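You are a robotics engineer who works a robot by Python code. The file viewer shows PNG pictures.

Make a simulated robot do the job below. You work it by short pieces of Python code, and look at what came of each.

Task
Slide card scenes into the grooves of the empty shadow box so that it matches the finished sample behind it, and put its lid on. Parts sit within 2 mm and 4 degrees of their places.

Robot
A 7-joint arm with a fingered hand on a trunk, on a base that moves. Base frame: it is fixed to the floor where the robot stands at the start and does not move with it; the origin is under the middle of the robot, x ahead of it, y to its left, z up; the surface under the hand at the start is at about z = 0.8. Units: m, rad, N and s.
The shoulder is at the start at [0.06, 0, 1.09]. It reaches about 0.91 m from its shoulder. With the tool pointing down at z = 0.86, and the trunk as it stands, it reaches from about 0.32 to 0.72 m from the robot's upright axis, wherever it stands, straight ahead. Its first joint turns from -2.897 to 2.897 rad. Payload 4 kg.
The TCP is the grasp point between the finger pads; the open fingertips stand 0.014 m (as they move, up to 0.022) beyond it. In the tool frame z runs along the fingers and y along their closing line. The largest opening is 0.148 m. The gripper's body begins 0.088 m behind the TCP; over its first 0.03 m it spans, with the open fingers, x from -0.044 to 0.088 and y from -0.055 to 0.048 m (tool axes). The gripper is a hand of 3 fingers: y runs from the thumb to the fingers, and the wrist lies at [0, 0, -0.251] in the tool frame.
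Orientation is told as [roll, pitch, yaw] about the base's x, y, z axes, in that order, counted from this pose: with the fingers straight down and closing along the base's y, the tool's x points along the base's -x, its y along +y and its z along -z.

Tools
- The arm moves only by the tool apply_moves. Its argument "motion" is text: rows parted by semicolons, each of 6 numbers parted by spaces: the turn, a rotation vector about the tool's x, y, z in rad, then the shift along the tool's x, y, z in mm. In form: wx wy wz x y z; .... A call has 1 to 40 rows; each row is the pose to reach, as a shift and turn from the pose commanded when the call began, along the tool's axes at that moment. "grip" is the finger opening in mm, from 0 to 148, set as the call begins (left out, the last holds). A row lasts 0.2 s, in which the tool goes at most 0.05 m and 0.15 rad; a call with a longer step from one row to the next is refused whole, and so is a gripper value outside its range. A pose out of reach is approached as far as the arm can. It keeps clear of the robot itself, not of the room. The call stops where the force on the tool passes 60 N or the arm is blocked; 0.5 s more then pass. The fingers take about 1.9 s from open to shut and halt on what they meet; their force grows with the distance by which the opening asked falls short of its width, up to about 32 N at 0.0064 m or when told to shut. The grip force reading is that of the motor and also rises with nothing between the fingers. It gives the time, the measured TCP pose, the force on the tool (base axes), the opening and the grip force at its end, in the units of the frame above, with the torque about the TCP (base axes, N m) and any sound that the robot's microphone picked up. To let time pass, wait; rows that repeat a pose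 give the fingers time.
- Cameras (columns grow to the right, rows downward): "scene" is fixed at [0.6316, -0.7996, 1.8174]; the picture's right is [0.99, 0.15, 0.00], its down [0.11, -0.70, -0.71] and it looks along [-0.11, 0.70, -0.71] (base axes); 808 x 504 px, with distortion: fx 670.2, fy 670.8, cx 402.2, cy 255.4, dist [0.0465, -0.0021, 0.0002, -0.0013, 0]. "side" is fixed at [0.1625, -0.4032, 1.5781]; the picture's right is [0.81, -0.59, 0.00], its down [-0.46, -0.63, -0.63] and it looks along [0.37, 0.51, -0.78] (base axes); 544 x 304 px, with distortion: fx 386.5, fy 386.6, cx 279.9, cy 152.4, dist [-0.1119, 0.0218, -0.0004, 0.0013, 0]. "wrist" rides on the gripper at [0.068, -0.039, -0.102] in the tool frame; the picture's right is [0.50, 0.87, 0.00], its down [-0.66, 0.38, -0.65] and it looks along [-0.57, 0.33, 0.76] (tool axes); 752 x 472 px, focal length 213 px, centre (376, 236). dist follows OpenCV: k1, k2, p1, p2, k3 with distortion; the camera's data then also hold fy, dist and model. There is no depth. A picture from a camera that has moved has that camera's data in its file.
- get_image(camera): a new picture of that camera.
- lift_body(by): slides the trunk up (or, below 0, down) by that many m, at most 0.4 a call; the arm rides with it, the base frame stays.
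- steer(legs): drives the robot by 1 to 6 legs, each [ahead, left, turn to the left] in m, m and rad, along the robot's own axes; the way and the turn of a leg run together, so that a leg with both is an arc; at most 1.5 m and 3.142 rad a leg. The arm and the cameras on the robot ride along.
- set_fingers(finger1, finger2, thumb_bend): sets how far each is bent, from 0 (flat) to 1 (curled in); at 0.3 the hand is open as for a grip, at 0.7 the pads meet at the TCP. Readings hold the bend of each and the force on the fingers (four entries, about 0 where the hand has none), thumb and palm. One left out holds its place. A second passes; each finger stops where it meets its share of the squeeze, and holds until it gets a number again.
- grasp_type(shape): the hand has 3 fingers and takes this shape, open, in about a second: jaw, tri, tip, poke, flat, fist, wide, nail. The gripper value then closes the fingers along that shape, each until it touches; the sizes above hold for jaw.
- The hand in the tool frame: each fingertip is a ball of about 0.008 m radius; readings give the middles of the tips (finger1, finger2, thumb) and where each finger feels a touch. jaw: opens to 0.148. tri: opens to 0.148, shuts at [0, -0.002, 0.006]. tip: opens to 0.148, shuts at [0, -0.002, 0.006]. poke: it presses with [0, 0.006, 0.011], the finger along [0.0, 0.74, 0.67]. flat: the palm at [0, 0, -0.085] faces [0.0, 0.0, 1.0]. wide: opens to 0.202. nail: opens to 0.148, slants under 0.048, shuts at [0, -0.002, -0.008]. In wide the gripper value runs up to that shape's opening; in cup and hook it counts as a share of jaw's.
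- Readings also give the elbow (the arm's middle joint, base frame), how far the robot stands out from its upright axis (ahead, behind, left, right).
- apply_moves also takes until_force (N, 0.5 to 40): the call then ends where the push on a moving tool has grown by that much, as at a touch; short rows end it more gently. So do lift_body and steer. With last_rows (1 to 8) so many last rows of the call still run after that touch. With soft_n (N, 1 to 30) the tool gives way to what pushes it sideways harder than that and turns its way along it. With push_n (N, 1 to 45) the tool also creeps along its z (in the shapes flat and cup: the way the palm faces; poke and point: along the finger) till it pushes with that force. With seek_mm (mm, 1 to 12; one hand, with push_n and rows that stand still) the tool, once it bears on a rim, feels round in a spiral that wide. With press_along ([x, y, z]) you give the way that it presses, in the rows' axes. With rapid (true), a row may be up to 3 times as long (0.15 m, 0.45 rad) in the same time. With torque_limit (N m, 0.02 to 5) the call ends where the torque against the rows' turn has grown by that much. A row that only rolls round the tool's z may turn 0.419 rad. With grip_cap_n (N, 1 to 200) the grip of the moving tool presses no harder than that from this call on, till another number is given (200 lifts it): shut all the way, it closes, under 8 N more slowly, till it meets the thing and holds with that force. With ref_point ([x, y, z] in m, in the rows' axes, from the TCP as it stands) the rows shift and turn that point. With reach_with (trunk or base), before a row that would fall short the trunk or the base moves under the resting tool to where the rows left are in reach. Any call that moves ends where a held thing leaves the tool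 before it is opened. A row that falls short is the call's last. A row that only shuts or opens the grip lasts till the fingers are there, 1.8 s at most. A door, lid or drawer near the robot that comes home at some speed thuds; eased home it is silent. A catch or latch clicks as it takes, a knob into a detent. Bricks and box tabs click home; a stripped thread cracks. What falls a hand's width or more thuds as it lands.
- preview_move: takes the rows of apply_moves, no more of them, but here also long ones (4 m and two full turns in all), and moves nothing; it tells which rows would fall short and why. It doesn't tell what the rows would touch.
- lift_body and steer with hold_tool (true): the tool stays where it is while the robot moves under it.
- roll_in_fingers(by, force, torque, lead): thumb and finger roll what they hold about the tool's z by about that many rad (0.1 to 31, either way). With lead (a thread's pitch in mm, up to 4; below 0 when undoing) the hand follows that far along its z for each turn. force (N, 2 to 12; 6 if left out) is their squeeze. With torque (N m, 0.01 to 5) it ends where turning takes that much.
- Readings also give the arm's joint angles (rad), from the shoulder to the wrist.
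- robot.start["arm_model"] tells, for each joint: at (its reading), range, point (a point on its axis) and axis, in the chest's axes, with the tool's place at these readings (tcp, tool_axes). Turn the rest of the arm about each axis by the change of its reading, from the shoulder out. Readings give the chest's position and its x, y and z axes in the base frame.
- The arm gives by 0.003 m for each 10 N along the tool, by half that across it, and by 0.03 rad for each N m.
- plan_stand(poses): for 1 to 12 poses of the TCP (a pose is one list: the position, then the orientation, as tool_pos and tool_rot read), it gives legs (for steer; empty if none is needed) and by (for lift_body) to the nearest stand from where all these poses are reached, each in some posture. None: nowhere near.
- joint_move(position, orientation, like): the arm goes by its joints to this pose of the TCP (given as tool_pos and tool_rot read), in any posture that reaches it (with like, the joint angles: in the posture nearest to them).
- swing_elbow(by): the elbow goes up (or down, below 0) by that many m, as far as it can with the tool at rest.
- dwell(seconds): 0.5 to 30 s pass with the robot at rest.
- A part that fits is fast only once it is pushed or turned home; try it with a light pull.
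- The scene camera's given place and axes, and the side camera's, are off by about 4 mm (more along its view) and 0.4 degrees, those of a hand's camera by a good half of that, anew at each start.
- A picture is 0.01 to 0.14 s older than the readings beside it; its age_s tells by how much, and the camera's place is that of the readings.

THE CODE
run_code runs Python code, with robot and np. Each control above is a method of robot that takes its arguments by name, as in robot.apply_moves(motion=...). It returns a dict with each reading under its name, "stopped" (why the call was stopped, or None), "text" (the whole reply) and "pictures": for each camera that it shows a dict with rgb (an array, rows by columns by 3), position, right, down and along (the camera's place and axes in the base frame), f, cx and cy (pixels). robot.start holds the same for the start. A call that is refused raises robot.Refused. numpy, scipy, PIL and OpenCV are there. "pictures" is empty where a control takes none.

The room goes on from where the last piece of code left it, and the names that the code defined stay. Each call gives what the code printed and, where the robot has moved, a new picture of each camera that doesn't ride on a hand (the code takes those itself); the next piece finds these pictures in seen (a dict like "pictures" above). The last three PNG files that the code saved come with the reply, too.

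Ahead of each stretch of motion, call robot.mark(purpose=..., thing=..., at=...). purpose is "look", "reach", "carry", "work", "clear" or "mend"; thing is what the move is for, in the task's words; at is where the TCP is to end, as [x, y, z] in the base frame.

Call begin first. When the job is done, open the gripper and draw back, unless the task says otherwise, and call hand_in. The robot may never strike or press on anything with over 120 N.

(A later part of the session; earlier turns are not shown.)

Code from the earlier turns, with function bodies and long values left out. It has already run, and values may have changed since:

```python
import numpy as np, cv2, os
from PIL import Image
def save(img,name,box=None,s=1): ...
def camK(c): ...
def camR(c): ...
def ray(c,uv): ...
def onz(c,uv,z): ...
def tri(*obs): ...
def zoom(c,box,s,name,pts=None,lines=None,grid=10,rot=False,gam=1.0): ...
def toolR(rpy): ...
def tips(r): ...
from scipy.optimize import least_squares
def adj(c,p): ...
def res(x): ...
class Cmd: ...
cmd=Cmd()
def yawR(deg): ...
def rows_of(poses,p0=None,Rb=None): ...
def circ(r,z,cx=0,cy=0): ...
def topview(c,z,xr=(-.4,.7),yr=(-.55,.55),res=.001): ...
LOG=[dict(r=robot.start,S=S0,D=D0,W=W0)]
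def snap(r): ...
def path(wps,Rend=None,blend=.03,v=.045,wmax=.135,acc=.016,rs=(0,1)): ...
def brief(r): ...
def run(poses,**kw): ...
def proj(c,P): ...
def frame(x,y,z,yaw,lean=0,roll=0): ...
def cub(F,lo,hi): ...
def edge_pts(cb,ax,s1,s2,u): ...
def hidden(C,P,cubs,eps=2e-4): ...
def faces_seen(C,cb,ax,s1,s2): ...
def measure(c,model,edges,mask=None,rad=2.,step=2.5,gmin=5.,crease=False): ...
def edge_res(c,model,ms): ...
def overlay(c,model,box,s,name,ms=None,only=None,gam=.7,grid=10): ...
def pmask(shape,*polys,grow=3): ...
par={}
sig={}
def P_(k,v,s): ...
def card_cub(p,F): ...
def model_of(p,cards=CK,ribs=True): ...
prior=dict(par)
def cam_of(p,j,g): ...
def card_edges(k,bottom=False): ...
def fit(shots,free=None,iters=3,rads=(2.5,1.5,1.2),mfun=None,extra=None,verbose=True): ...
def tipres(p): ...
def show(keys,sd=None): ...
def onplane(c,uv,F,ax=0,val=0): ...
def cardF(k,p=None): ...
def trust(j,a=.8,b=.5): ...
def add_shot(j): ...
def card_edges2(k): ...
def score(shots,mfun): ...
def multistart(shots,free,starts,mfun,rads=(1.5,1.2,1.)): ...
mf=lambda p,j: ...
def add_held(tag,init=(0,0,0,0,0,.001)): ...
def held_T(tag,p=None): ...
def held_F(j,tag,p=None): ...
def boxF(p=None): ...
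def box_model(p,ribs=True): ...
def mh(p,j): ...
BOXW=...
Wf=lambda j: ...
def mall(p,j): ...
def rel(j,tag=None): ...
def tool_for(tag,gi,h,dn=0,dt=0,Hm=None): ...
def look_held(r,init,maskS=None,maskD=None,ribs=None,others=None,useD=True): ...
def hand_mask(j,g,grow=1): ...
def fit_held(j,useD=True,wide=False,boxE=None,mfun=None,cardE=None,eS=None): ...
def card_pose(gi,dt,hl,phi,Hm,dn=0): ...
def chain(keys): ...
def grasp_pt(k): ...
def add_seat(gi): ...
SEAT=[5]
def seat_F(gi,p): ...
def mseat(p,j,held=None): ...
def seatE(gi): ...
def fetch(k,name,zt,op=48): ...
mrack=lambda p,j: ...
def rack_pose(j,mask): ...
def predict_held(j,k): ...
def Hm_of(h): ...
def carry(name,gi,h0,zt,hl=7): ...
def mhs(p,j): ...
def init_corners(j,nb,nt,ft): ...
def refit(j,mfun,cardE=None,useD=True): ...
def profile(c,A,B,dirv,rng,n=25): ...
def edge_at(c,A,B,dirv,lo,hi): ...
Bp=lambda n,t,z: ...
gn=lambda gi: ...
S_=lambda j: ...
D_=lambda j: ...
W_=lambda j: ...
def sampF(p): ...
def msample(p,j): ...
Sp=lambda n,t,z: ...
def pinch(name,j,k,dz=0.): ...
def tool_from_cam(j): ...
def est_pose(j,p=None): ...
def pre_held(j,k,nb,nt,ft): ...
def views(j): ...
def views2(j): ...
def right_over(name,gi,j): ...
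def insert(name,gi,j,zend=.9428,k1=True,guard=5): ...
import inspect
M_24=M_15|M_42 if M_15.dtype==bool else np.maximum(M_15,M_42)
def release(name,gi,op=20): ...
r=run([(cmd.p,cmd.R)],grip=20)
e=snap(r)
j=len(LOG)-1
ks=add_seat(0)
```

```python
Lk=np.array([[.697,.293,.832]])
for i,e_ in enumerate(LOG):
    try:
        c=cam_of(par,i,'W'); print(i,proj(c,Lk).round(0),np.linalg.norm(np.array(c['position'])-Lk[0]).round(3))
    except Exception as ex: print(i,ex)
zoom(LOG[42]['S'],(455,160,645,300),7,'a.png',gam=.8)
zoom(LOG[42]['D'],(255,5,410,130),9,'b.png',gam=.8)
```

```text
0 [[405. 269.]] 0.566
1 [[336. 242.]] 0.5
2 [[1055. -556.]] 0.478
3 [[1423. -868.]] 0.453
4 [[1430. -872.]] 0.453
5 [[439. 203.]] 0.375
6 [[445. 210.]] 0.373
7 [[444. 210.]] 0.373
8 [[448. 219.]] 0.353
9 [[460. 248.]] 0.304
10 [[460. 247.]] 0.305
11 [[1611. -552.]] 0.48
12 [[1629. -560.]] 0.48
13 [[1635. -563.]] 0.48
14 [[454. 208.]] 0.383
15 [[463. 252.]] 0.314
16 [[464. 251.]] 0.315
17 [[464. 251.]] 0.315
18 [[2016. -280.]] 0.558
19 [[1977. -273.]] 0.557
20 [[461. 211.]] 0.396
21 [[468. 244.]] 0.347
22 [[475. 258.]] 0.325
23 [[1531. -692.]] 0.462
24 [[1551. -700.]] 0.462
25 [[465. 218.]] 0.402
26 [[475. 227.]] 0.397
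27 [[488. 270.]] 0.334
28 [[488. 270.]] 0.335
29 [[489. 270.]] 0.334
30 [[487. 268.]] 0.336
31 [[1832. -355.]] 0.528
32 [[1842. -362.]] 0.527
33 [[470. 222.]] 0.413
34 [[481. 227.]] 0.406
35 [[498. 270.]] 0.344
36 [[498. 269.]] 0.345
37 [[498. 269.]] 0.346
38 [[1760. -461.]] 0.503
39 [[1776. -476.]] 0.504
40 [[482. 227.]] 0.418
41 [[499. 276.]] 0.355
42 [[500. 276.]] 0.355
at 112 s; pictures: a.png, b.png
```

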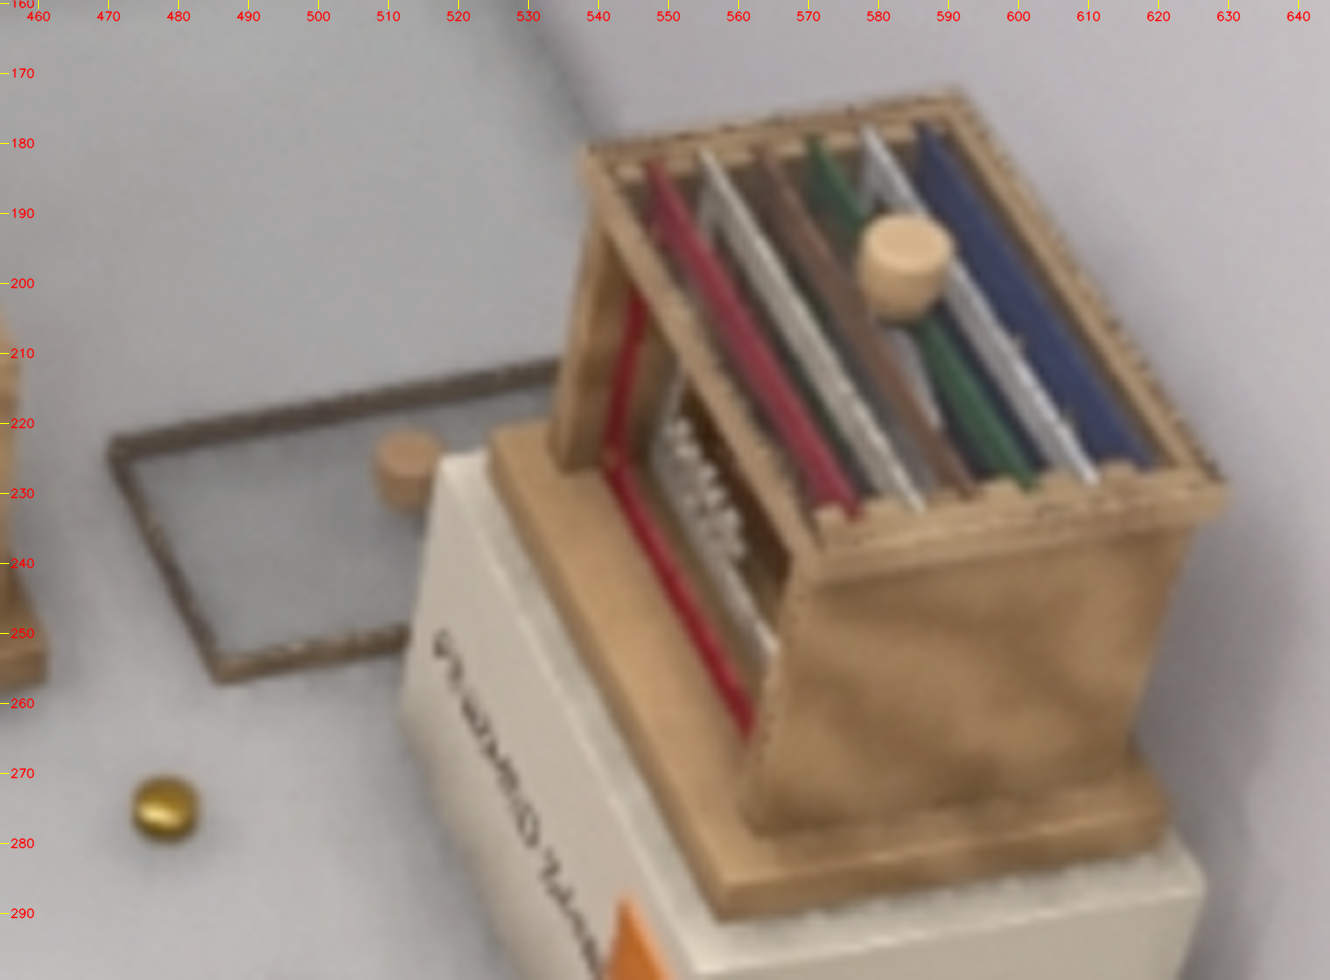

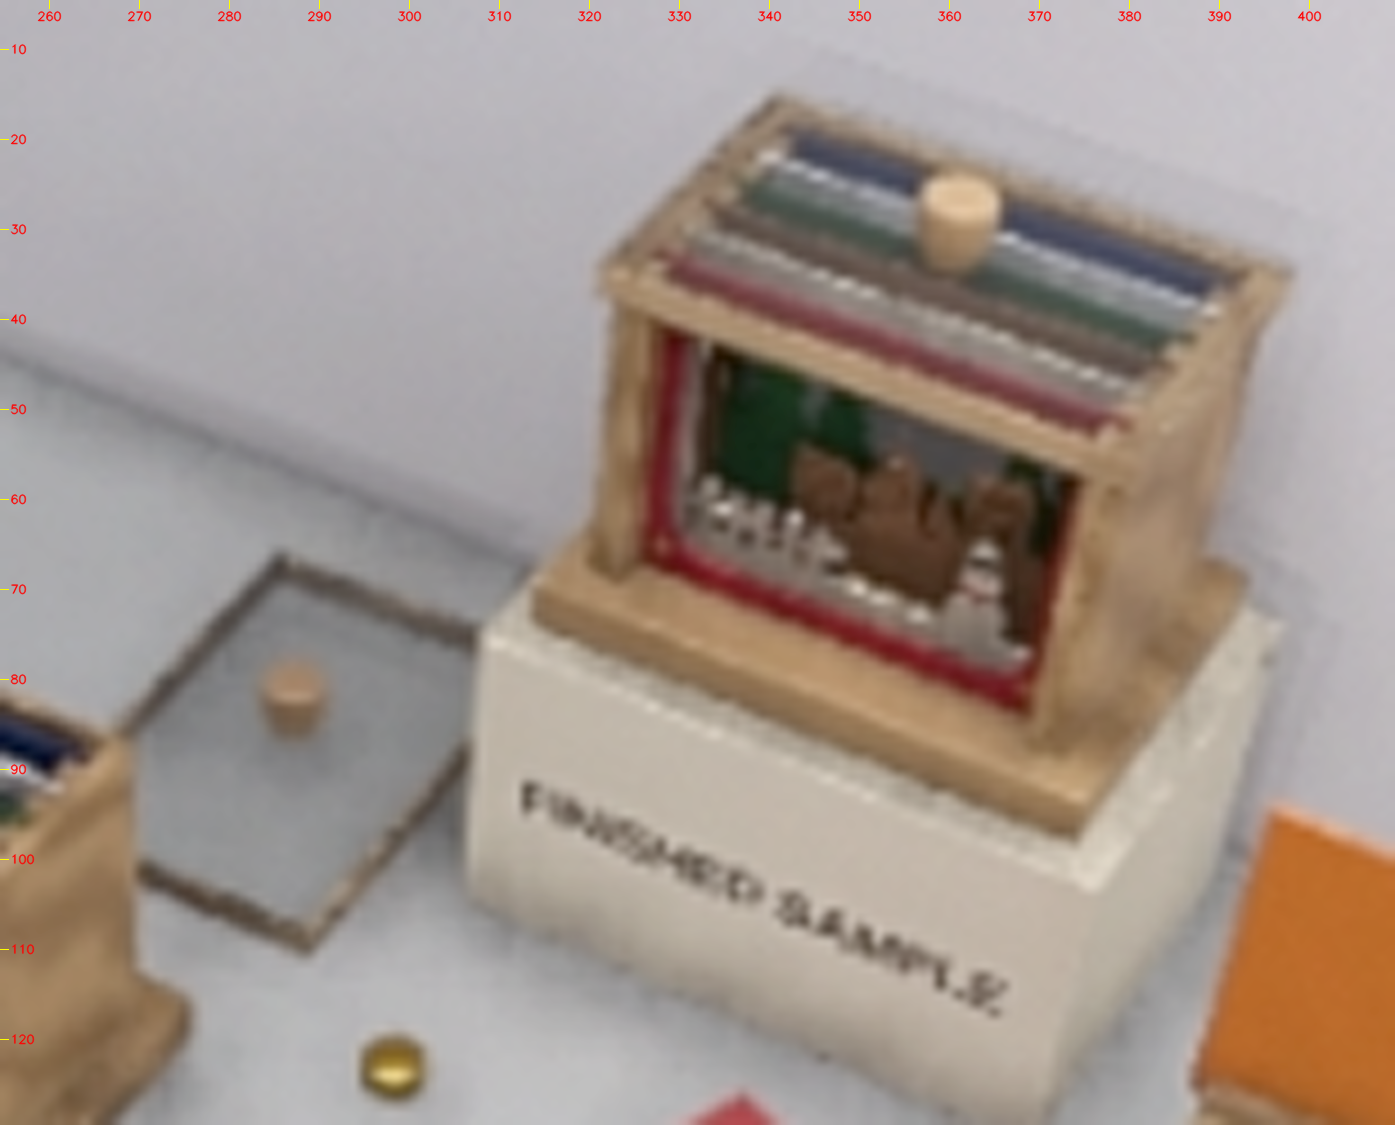

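```python
src=inspect.getsource(fit); print(src)
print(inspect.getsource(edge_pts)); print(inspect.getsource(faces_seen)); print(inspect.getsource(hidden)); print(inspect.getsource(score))
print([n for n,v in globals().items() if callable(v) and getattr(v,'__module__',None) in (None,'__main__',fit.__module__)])
show(['sx','sy','sz','syaw','LW','LD','Lt','Lb','bz','bh','pt','bW','bD','pW','pF','pB','bt','bb'])
zoom(LOG[0]['W'],(340,215,470,325),9,'a.png',gam=.8)
zoom(LOG[1]['W'],(270,185,400,295),9,'b.png',gam=.8)
zoom(LOG[5]['W'],(370,130,540,280),7,'c.png',gam=.8)
```

```text
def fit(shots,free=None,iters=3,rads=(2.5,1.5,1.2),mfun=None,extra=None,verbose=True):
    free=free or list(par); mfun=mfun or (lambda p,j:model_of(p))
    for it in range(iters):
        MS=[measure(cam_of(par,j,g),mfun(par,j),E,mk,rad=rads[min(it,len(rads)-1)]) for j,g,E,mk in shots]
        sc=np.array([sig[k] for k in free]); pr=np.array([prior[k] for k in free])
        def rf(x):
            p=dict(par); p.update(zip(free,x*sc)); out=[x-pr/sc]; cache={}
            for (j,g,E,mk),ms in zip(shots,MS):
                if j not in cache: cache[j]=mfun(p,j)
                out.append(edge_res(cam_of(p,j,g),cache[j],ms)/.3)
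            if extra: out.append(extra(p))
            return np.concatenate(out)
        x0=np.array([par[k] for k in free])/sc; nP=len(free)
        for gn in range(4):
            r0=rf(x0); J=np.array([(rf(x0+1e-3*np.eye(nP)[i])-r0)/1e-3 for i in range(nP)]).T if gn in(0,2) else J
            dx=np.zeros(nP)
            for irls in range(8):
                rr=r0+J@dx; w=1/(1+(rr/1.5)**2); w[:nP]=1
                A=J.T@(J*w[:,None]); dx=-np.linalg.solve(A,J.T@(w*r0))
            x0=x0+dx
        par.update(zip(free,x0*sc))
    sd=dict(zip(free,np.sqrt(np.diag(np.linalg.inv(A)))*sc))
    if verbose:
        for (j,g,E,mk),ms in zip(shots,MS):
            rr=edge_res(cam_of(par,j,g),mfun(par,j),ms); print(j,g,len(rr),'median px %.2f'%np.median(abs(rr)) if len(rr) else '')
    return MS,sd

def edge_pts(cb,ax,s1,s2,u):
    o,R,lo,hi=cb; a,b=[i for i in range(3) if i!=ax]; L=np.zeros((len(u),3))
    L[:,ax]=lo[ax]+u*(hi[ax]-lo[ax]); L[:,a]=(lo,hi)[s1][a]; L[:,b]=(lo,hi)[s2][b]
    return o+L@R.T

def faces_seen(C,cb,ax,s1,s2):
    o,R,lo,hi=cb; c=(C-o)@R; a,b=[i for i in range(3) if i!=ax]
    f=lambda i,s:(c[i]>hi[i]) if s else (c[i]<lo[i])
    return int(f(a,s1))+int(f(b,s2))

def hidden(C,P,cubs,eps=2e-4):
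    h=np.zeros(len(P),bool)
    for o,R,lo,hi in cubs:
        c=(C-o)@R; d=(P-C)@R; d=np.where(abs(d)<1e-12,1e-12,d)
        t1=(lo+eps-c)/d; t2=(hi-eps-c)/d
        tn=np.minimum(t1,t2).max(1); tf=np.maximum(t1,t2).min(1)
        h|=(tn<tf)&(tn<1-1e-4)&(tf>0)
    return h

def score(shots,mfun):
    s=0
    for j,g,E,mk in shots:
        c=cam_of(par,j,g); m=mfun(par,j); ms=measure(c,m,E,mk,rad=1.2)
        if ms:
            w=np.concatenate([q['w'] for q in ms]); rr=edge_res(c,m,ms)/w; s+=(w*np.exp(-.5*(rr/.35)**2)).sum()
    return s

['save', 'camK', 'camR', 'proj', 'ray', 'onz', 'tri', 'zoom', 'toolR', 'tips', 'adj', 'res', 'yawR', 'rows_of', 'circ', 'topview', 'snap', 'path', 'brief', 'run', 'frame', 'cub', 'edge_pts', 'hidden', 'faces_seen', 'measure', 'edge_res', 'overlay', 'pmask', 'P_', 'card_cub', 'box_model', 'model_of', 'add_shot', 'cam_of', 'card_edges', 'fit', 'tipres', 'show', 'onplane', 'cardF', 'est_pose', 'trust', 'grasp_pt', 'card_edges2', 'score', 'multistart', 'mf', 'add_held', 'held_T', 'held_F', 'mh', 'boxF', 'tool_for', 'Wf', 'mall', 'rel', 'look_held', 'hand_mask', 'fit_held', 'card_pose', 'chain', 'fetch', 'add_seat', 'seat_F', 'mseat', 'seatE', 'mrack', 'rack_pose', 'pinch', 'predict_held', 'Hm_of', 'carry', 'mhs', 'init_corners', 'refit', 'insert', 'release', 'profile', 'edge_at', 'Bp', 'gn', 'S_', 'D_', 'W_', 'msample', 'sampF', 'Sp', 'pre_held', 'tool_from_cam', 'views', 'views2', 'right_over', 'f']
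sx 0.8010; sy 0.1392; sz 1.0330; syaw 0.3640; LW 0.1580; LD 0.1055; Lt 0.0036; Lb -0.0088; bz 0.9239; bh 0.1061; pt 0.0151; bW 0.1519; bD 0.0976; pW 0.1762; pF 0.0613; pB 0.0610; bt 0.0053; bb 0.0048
at 112 s; pictures: a.png, b.png, c.png
```

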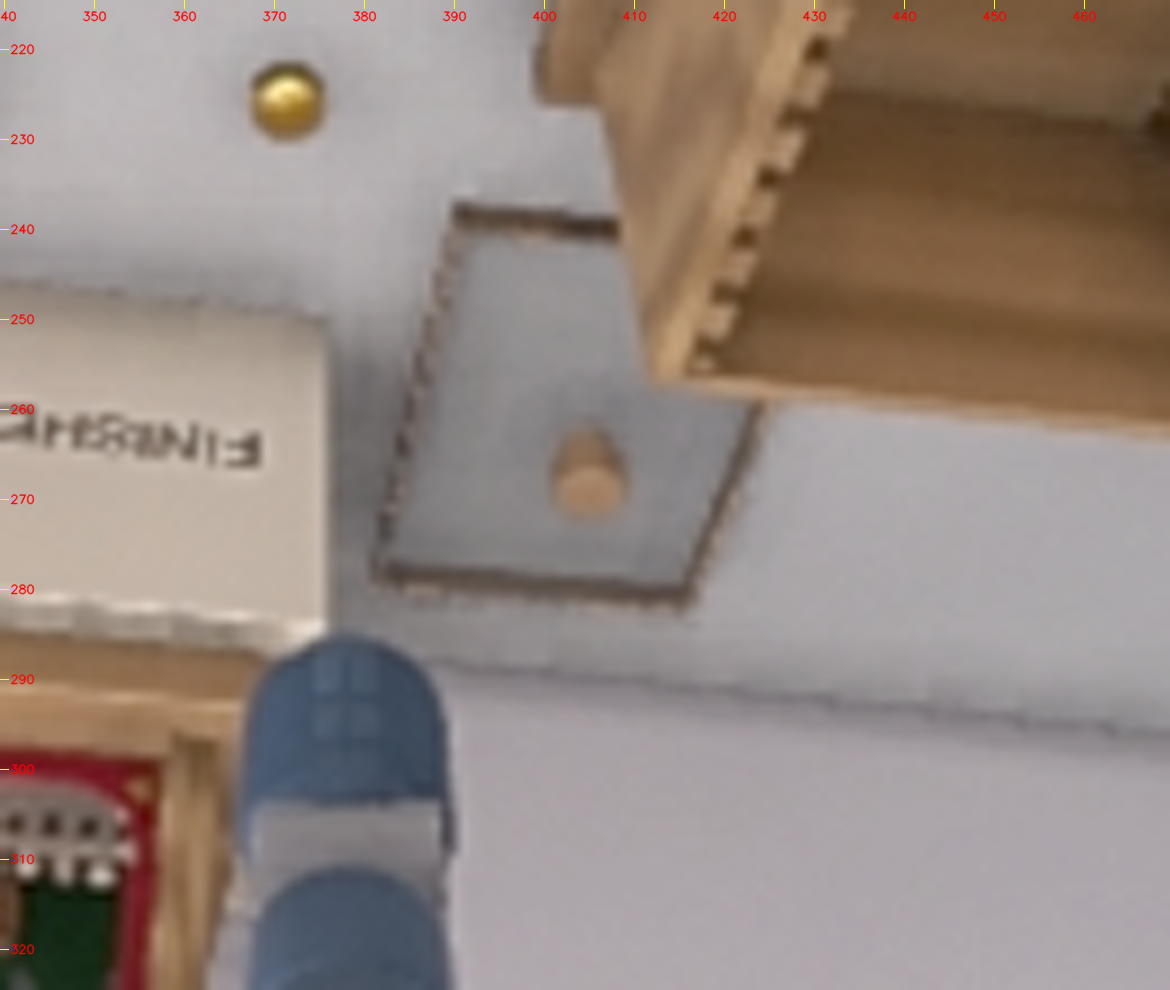

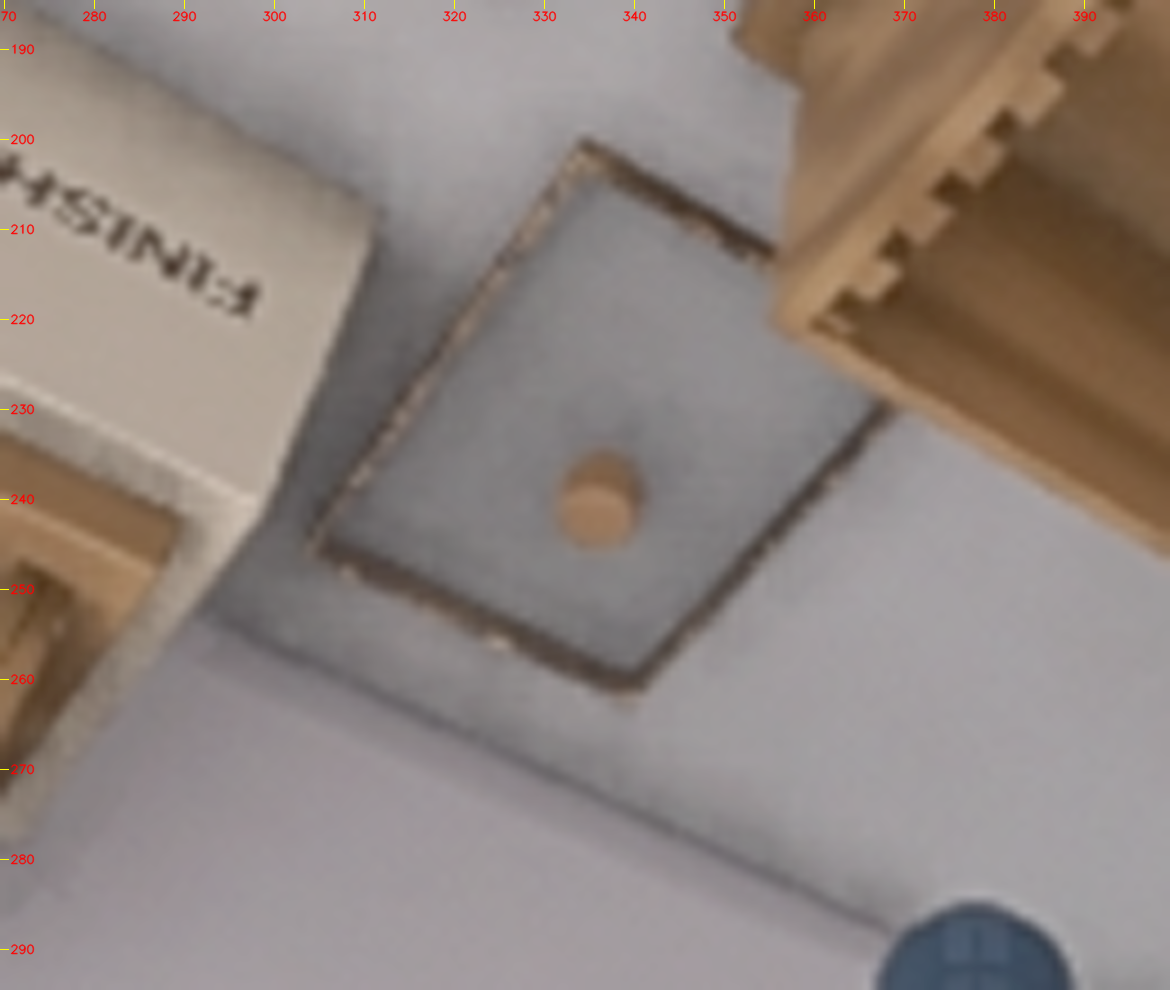

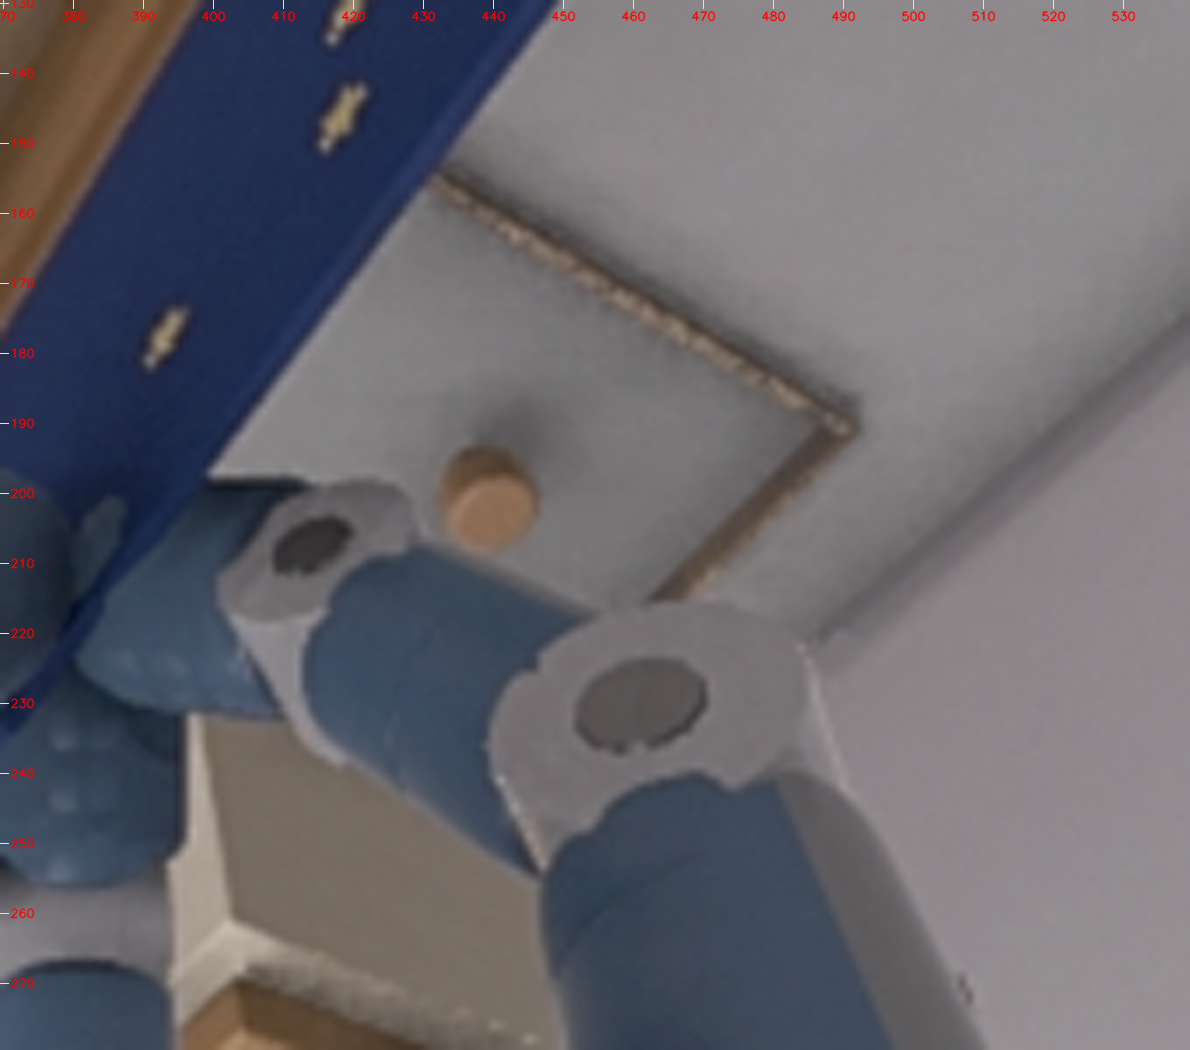

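```python
for k,v,s in (('lx',.697,.005),('ly',.293,.005),('lz',.8025,.002),('lyaw',.37-np.pi/2,.05),('lW',.159,.003),('lD',.105,.003),('lh',.011,.003),('lw',.002,.001)):
    P_(k,v,s); prior[k]=v
def lid_cubs(p,F):
    W,D,h,w=p['lW']/2,p['lD']/2,p['lh'],p['lw']
    return {'Lf':cub(F,[-D,-W,0],[-D+w,W,h]),'Lk':cub(F,[D-w,-W,0],[D,W,h]),'Ll':cub(F,[-D,W-w,0],[D,W,h]),'Lr':cub(F,[-D,-W,0],[D,-W+w,h])}
def lidF(p=None):
    p=p or par; return frame(p['lx'],p['ly'],p['lz'],p['lyaw'])
def lpt(p,a,b,c_): 
    o,R=lidF(p); return o+R@[a*p['lD']/2,b*p['lW']/2,c_*p['lh']]
# lid x = table's right (-t), lid y = table's back (+n)
obs=[(42,'S',(-1,-1,1),(470,222.2)),(42,'S',(1,-1,0),(486,257.3)),(42,'D',(-1,1,1),(285.5,66.3)),(42,'D',(1,-1,0),(288.7,110.5)),
     (1,'W',(1,-1,0),(334.5,200)),(1,'W',(1,1,1),(303.7,246.5)),(1,'W',(-1,1,1),(339.5,263)),(5,'W',(-1,1,1),(492.5,191)),
     (0,'W',(1,-1,0),(390,237)),(0,'W',(1,1,1),(380.7,280.2)),(0,'W',(-1,1,1),(416,282.5))]
fr=['lx','ly','lz','lyaw','lW','lD','lh']
def rf(x):
    p=dict(par); p.update(zip(fr,x))
    return np.r_[np.concatenate([(proj(cam_of(par,j_,g),lpt(p,*c_))[0]-u)/.5 for j_,g,c_,u in obs]),[(p[k]-prior[k])/sig[k] for k in fr]]
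s=least_squares(rf,[par[k] for k in fr],x_scale=.001); par.update(zip(fr,s.x)); show(fr); print(s.fun.round(1), par['lyaw']+np.pi/2)
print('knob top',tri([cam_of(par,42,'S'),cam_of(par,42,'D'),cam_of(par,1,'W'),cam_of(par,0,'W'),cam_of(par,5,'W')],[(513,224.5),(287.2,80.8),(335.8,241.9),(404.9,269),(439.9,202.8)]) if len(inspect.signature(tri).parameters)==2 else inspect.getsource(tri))
```

```text
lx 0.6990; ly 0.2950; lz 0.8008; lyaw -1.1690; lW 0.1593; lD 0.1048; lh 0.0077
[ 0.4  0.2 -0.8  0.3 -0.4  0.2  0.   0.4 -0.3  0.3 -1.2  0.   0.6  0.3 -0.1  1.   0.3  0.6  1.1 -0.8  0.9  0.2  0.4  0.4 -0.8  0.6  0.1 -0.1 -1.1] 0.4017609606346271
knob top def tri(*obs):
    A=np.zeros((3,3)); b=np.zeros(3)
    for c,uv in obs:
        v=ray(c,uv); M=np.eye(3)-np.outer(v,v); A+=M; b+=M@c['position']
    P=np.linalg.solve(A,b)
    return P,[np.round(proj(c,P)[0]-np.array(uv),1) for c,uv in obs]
at 112 s; pictures: none, as the robot has not moved
```

```python
KT,rs_=tri(*zip([cam_of(par,42,'S'),cam_of(par,42,'D'),cam_of(par,1,'W'),cam_of(par,0,'W'),cam_of(par,5,'W')],[(513,224.5),(287.2,80.8),(335.8,241.9),(404.9,269),(439.9,202.8)])); print(KT,rs_)
def knob_lines(c,o,R,rt=.0105,zt=.03,rb=.009,zb=.012):
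    L=[]
    for rr,zz in ((rt,zt),(rb,zb)):
        u=proj(c,o+circ(rr,zz)@R.T); L+=list(zip(u[:-1],u[1:]))
    return L
def model_lines(c,model,only=None):
    lines=[];cubs=list(model.values())
    for nm,cb in model.items():
        if only and not any(nm.startswith(o) for o in only): continue
        for ax in range(3):
            for s1 in(0,1):
                for s2 in(0,1):
                    if not faces_seen(c['position'],cb,ax,s1,s2): continue
                    P=edge_pts(cb,ax,s1,s2,np.linspace(0,1,41)); ok=~hidden(c['position'],P,cubs)&((P-c['position'])@c['along']>.02); p=proj(c,P); ok&=(abs(p)<2000).all(1)
                    lines+=[(p[i],p[i+1]) for i in range(40) if ok[i] and ok[i+1]]
    return lines
def lid_ov(j,g,box,s,name,F=None,withbox=False,gam=.7,**kw):
    c=cam_of(par,j,g); F=F or lidF(); m=lid_cubs(par,F); m.update(box_model(par))
    return zoom(c,box,s,name,lines=model_lines(c,m,None if withbox else ['L'])+knob_lines(c,*F,**kw),gam=gam)
zt_=KT[2]-par['lz']
lid_ov(1,'W',(290,190,380,275),13,'a.png',zt=zt_); lid_ov(42,'S',(460,200,550,265),14,'b.png',zt=zt_); lid_ov(42,'D',(258,58,318,118),18,'c.png',zt=zt_)
```

```text
[0.6981 0.2938 0.8306] [array([0.3, 0.2]), array([-0.1,  0.2]), array([-0. ,  0.2]), array([0.4, 0.1]), array([-0.3,  0.3])]
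at 112 s; pictures: a.png, b.png, c.png
```

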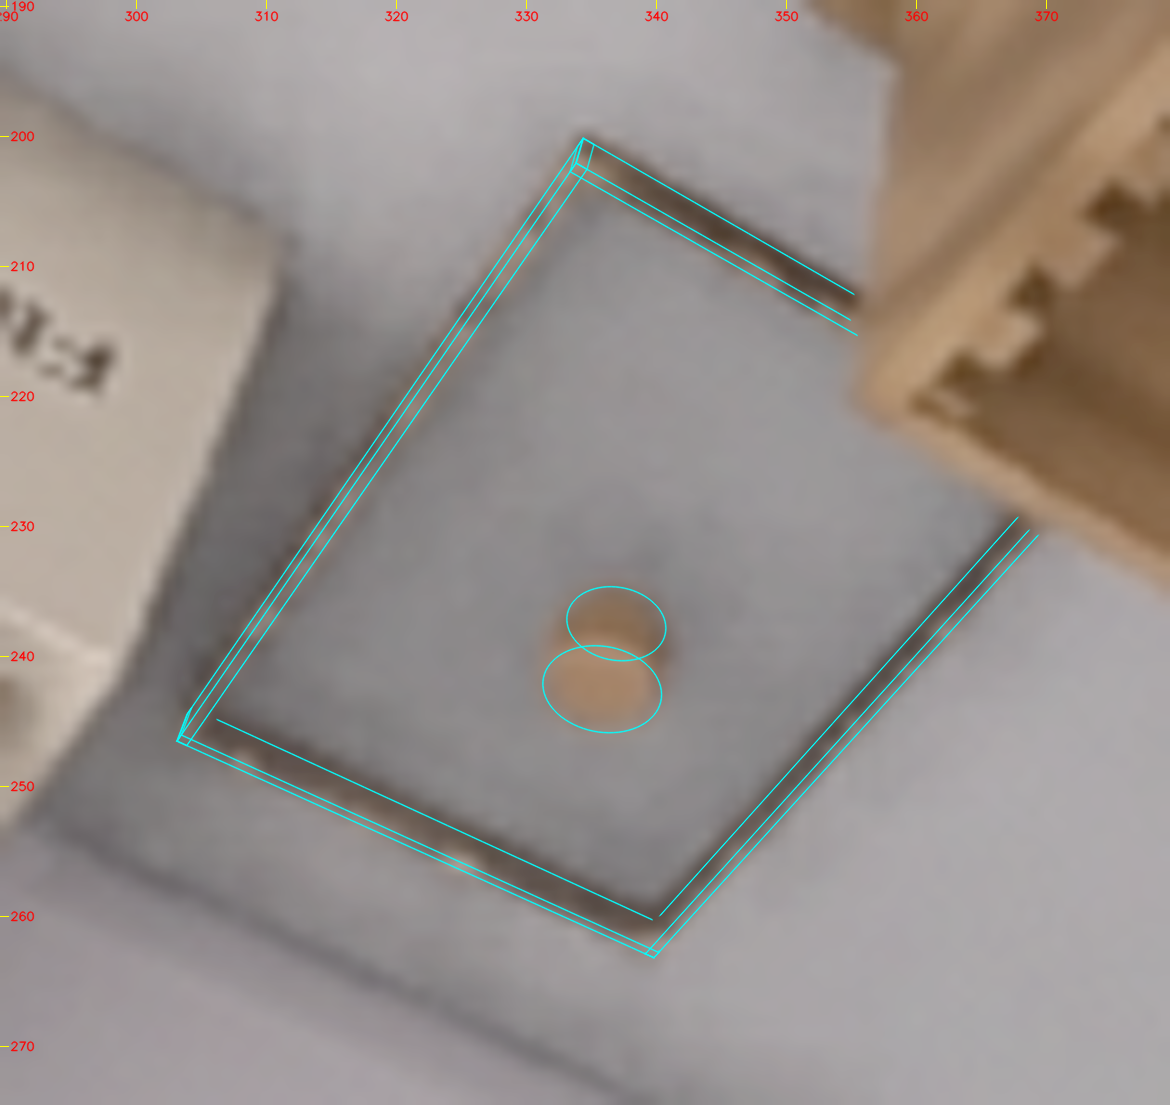

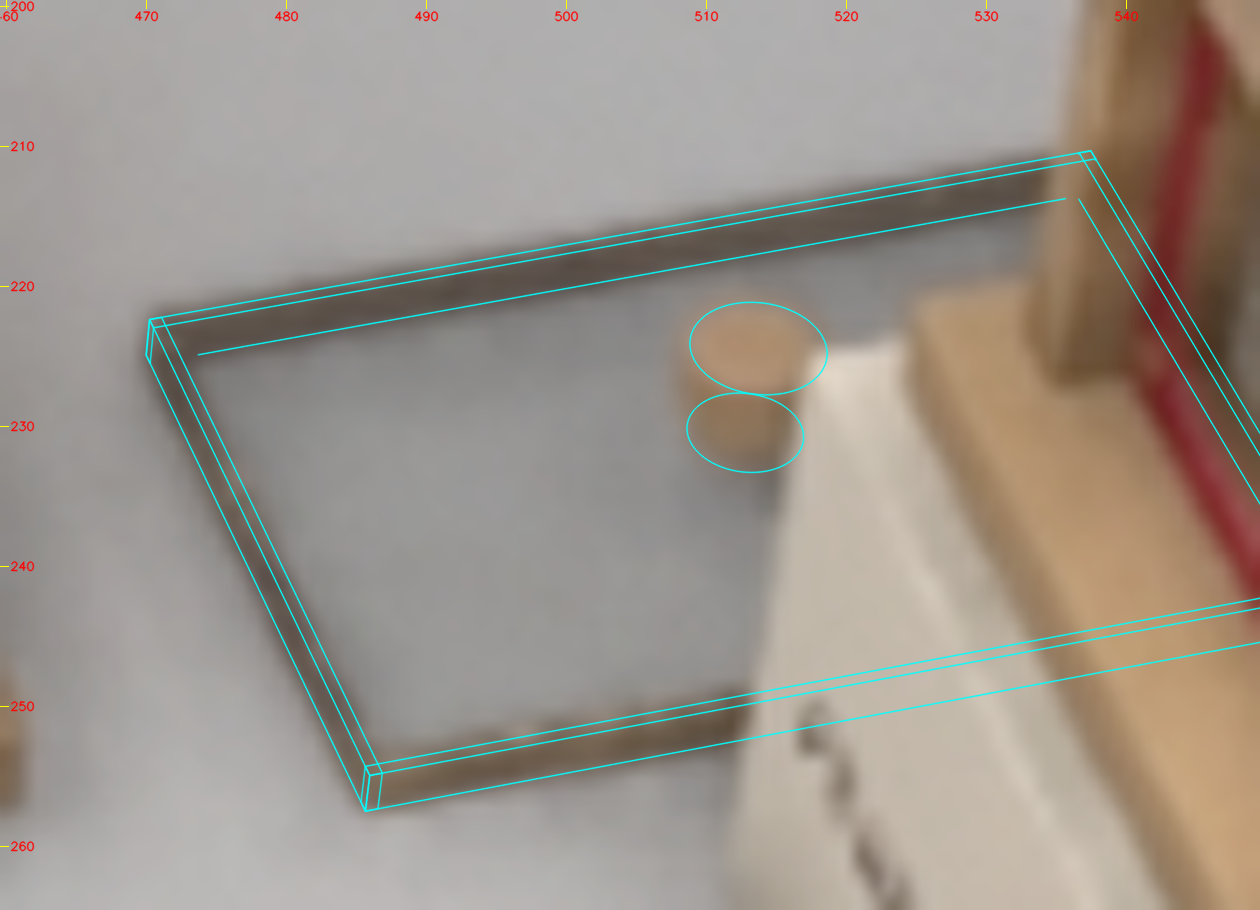

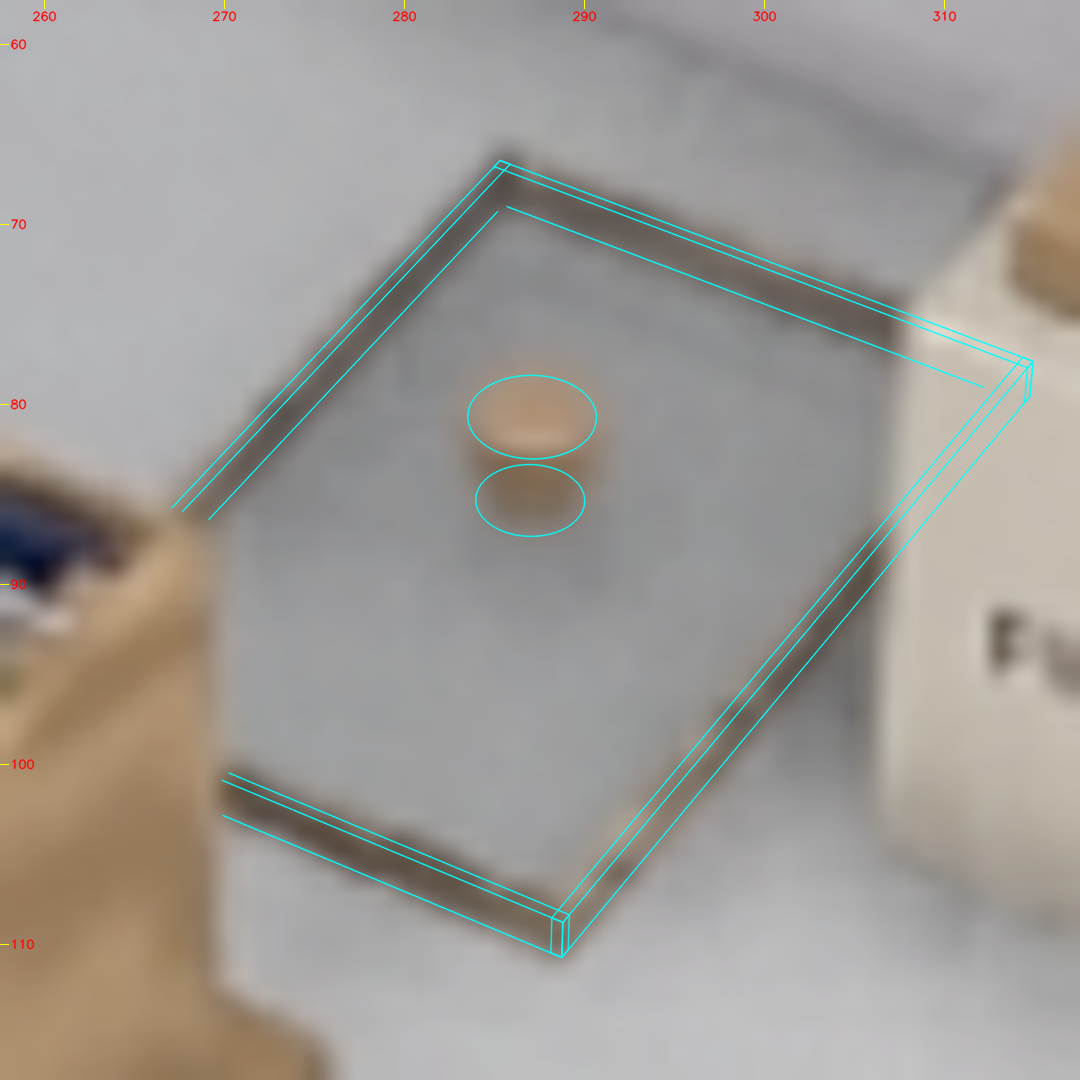

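```python
SK=np.array([[.801,.1392,1.047]])
ims=[]
for i in (0,1,5,8,9,14,20,21,22,25,27,33,35,40,42):
    c=cam_of(par,i,'W'); u=proj(c,SK)[0]; d=np.linalg.norm(c['position']-SK[0]); print(i,u.round(0),round(d,3),round(c['position'][2],3))
    if 25<u[0]<727 and 25<u[1]<447:
        x,y=int(u[0]),int(u[1]); im=zoom(c,(x-25,y-25,x+25,y+25),6,'t.png',gam=.8,grid=0); cv2.putText(im,str(i),(5,20),0,.6,(255,0,0),2); ims.append(im)
while len(ims)%4: ims.append(np.zeros_like(ims[0]))
Image.fromarray(np.vstack([np.hstack(ims[k:k+4]) for k in range(0,len(ims),4)])).save('a.png')
zoom(LOG[40]['W'],(0,0,752,472),2,'b.png',gam=.8,grid=50)
zoom(LOG[1]['W'],(0,0,752,472),2,'c.png',gam=.8,grid=50)
```

```text
0 [318. 362.] 0.478 1.194
1 [175. 309.] 0.393 1.195
5 [413. 388.] 0.386 1.131
8 [414. 423.] 0.374 1.111
9 [421. 504.] 0.37 1.044
14 [416. 386.] 0.397 1.135
20 [426. 386.] 0.409 1.138
21 [433. 467.] 0.39 1.08
22 [438. 507.] 0.388 1.048
25 [430. 392.] 0.417 1.136
27 [444. 522.] 0.397 1.051
33 [437. 393.] 0.43 1.137
35 [461. 516.] 0.409 1.049
40 [447. 399.] 0.436 1.136
42 [468. 524.] 0.416 1.05
at 112 s; pictures: a.png, b.png, c.png
```

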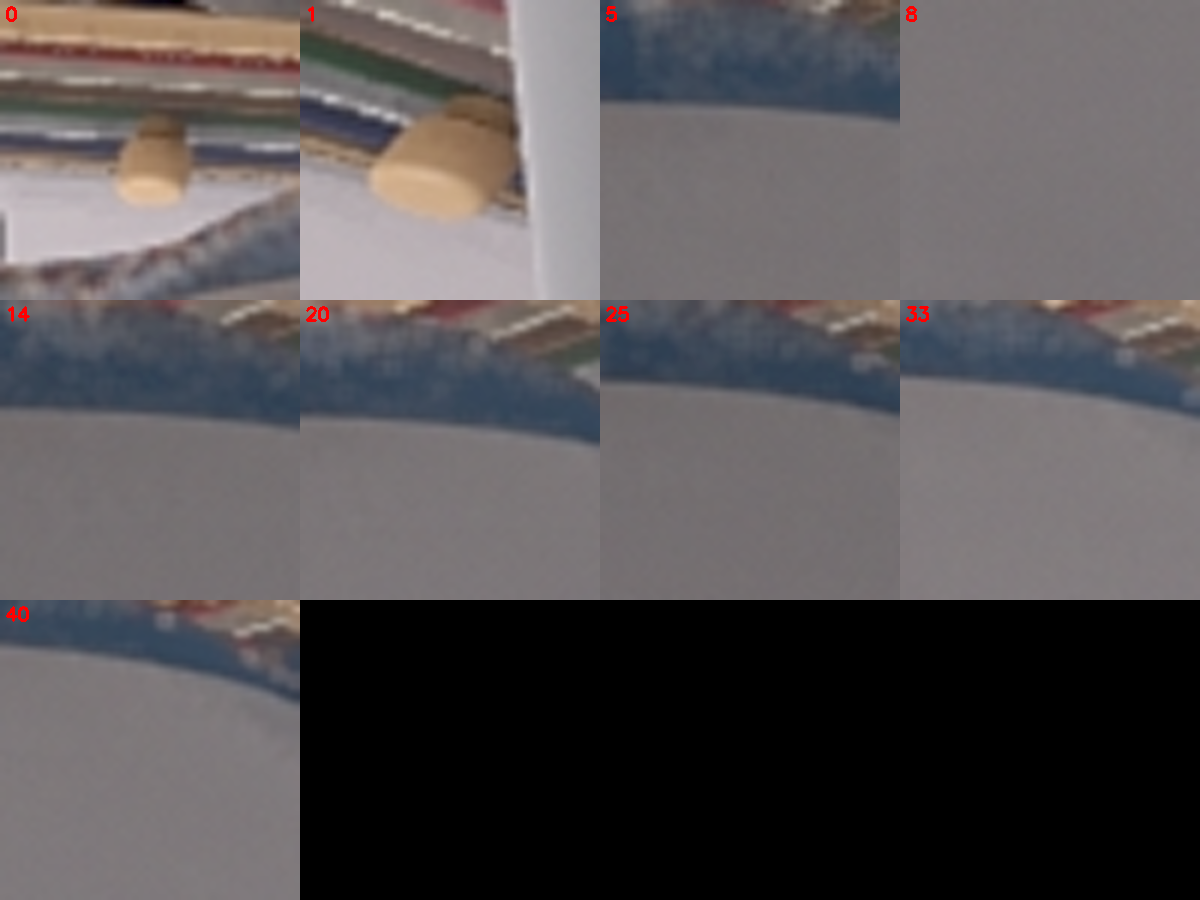

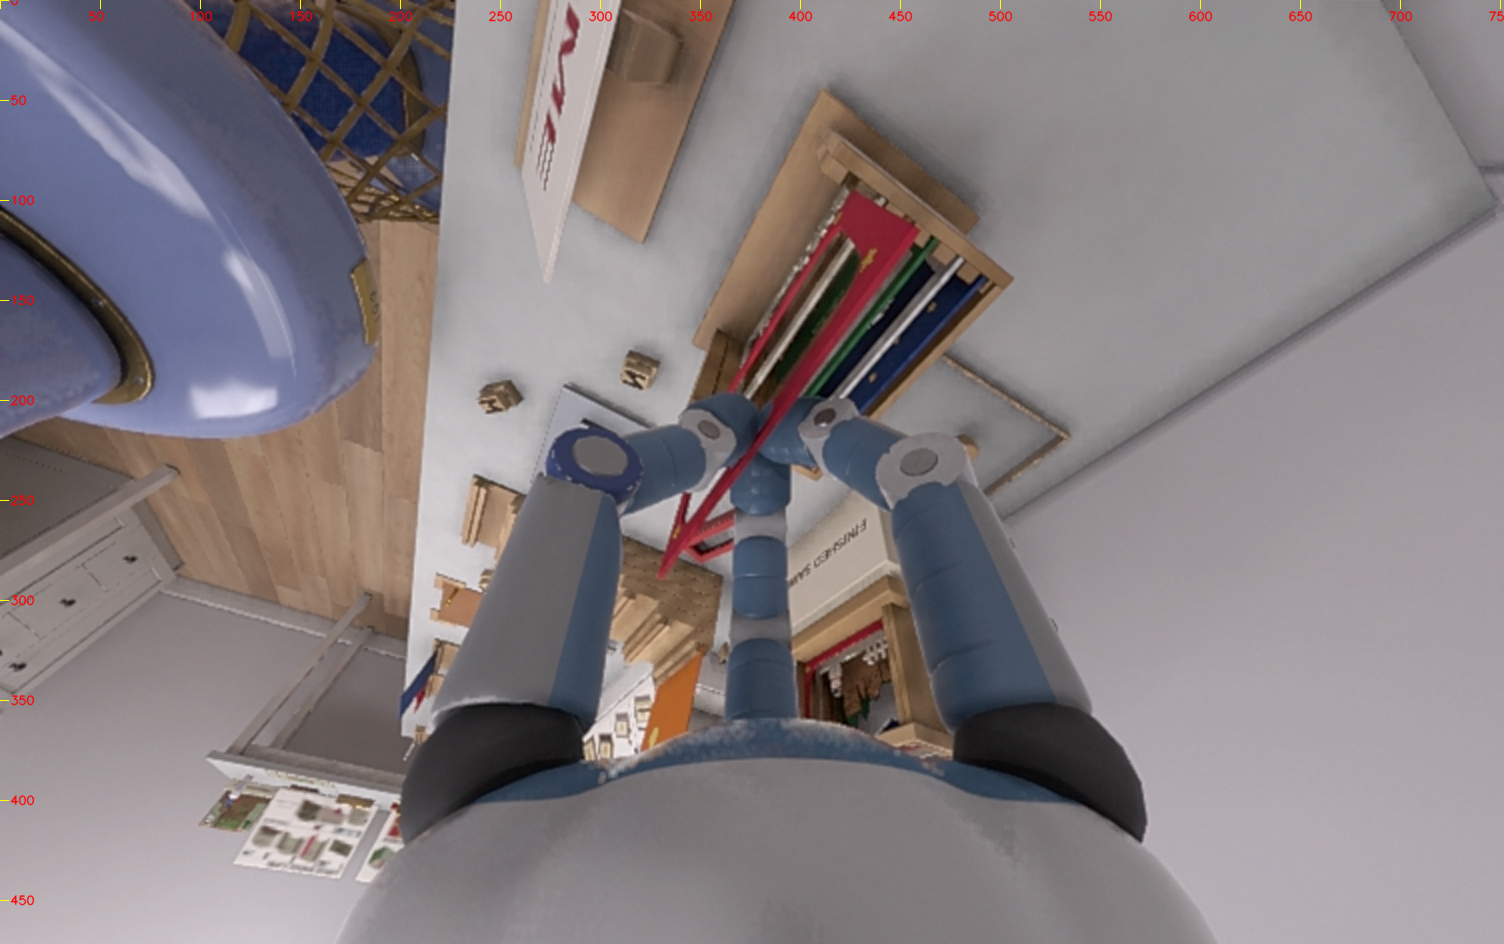

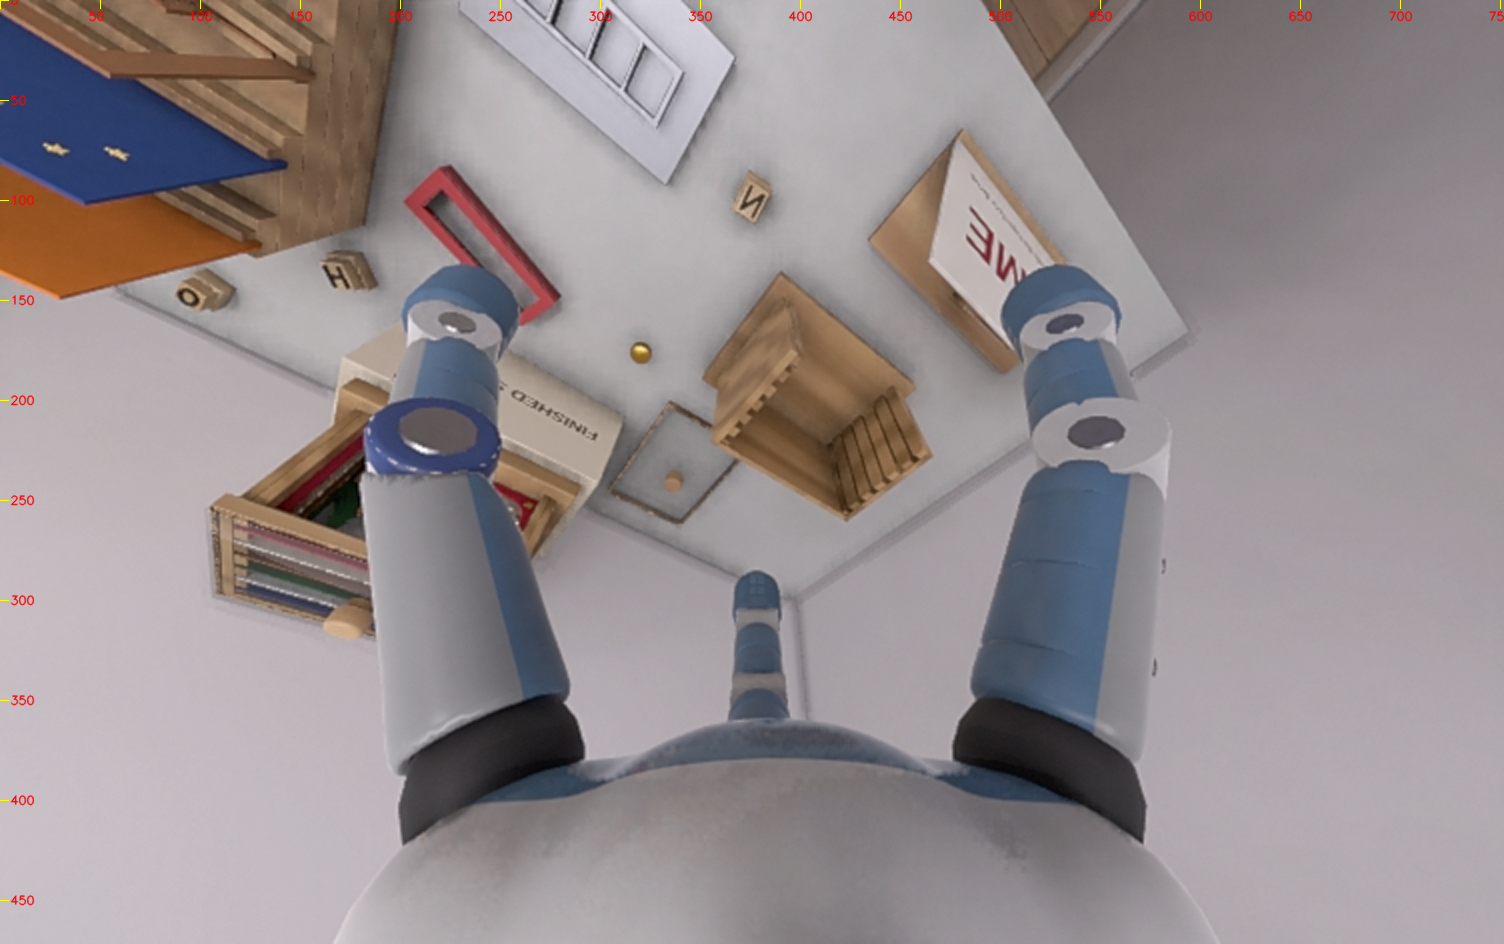

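```python
trust(j,.5,.3)
KN=np.array([.6984,.2942,.8315])
yawL=par['lyaw']  # lid long axis along tool y
Rl=toolR([0,0,yawL]); print(yawL)
ps=path([[cmd.p[0]+.01,cmd.p[1]+.002,.985],[KN[0],KN[1],.985],KN+[0,0,.014]],Rl,blend=[.035,.085],rs=(.08,.7),acc=.014)
print(len(ps)); print(np.array([p for p,_ in ps]).round(4))
bo,bR=boxF()
Rb_=toolR([0,0,par['byaw']-np.pi])
pv=robot.preview_move(motion=rows_of(ps+[(KN,Rl),(KN+[0,0,.13],Rl),(np.array([bo[0],bo[1],.975]),Rb_),(np.array([bo[0],bo[1],.945]),Rb_)]))
print(pv['text'])
```

```text
-1.1690353661602695
12
[[0.4743 0.2531 0.9494]
 [0.4808 0.2543 0.9666]
 [0.5047 0.2588 0.9837]
 [0.5447 0.2661 0.985 ]
 [0.5859 0.2736 0.985 ]
 [0.6271 0.2812 0.9845]
 [0.6662 0.2883 0.9727]
 [0.6918 0.293  0.9409]
 [0.6984 0.2942 0.9009]
 [0.6984 0.2942 0.8703]
 [0.6984 0.2942 0.8519]
 [0.6984 0.2942 0.8455]]
every row is in reach
fingertips at the last pose, as now bent (base frame): [[0.524, 0.263, 0.94], [0.496, 0.252, 0.939], [0.5, 0.282, 0.939]]
at 112 s; pictures: scene, side
```

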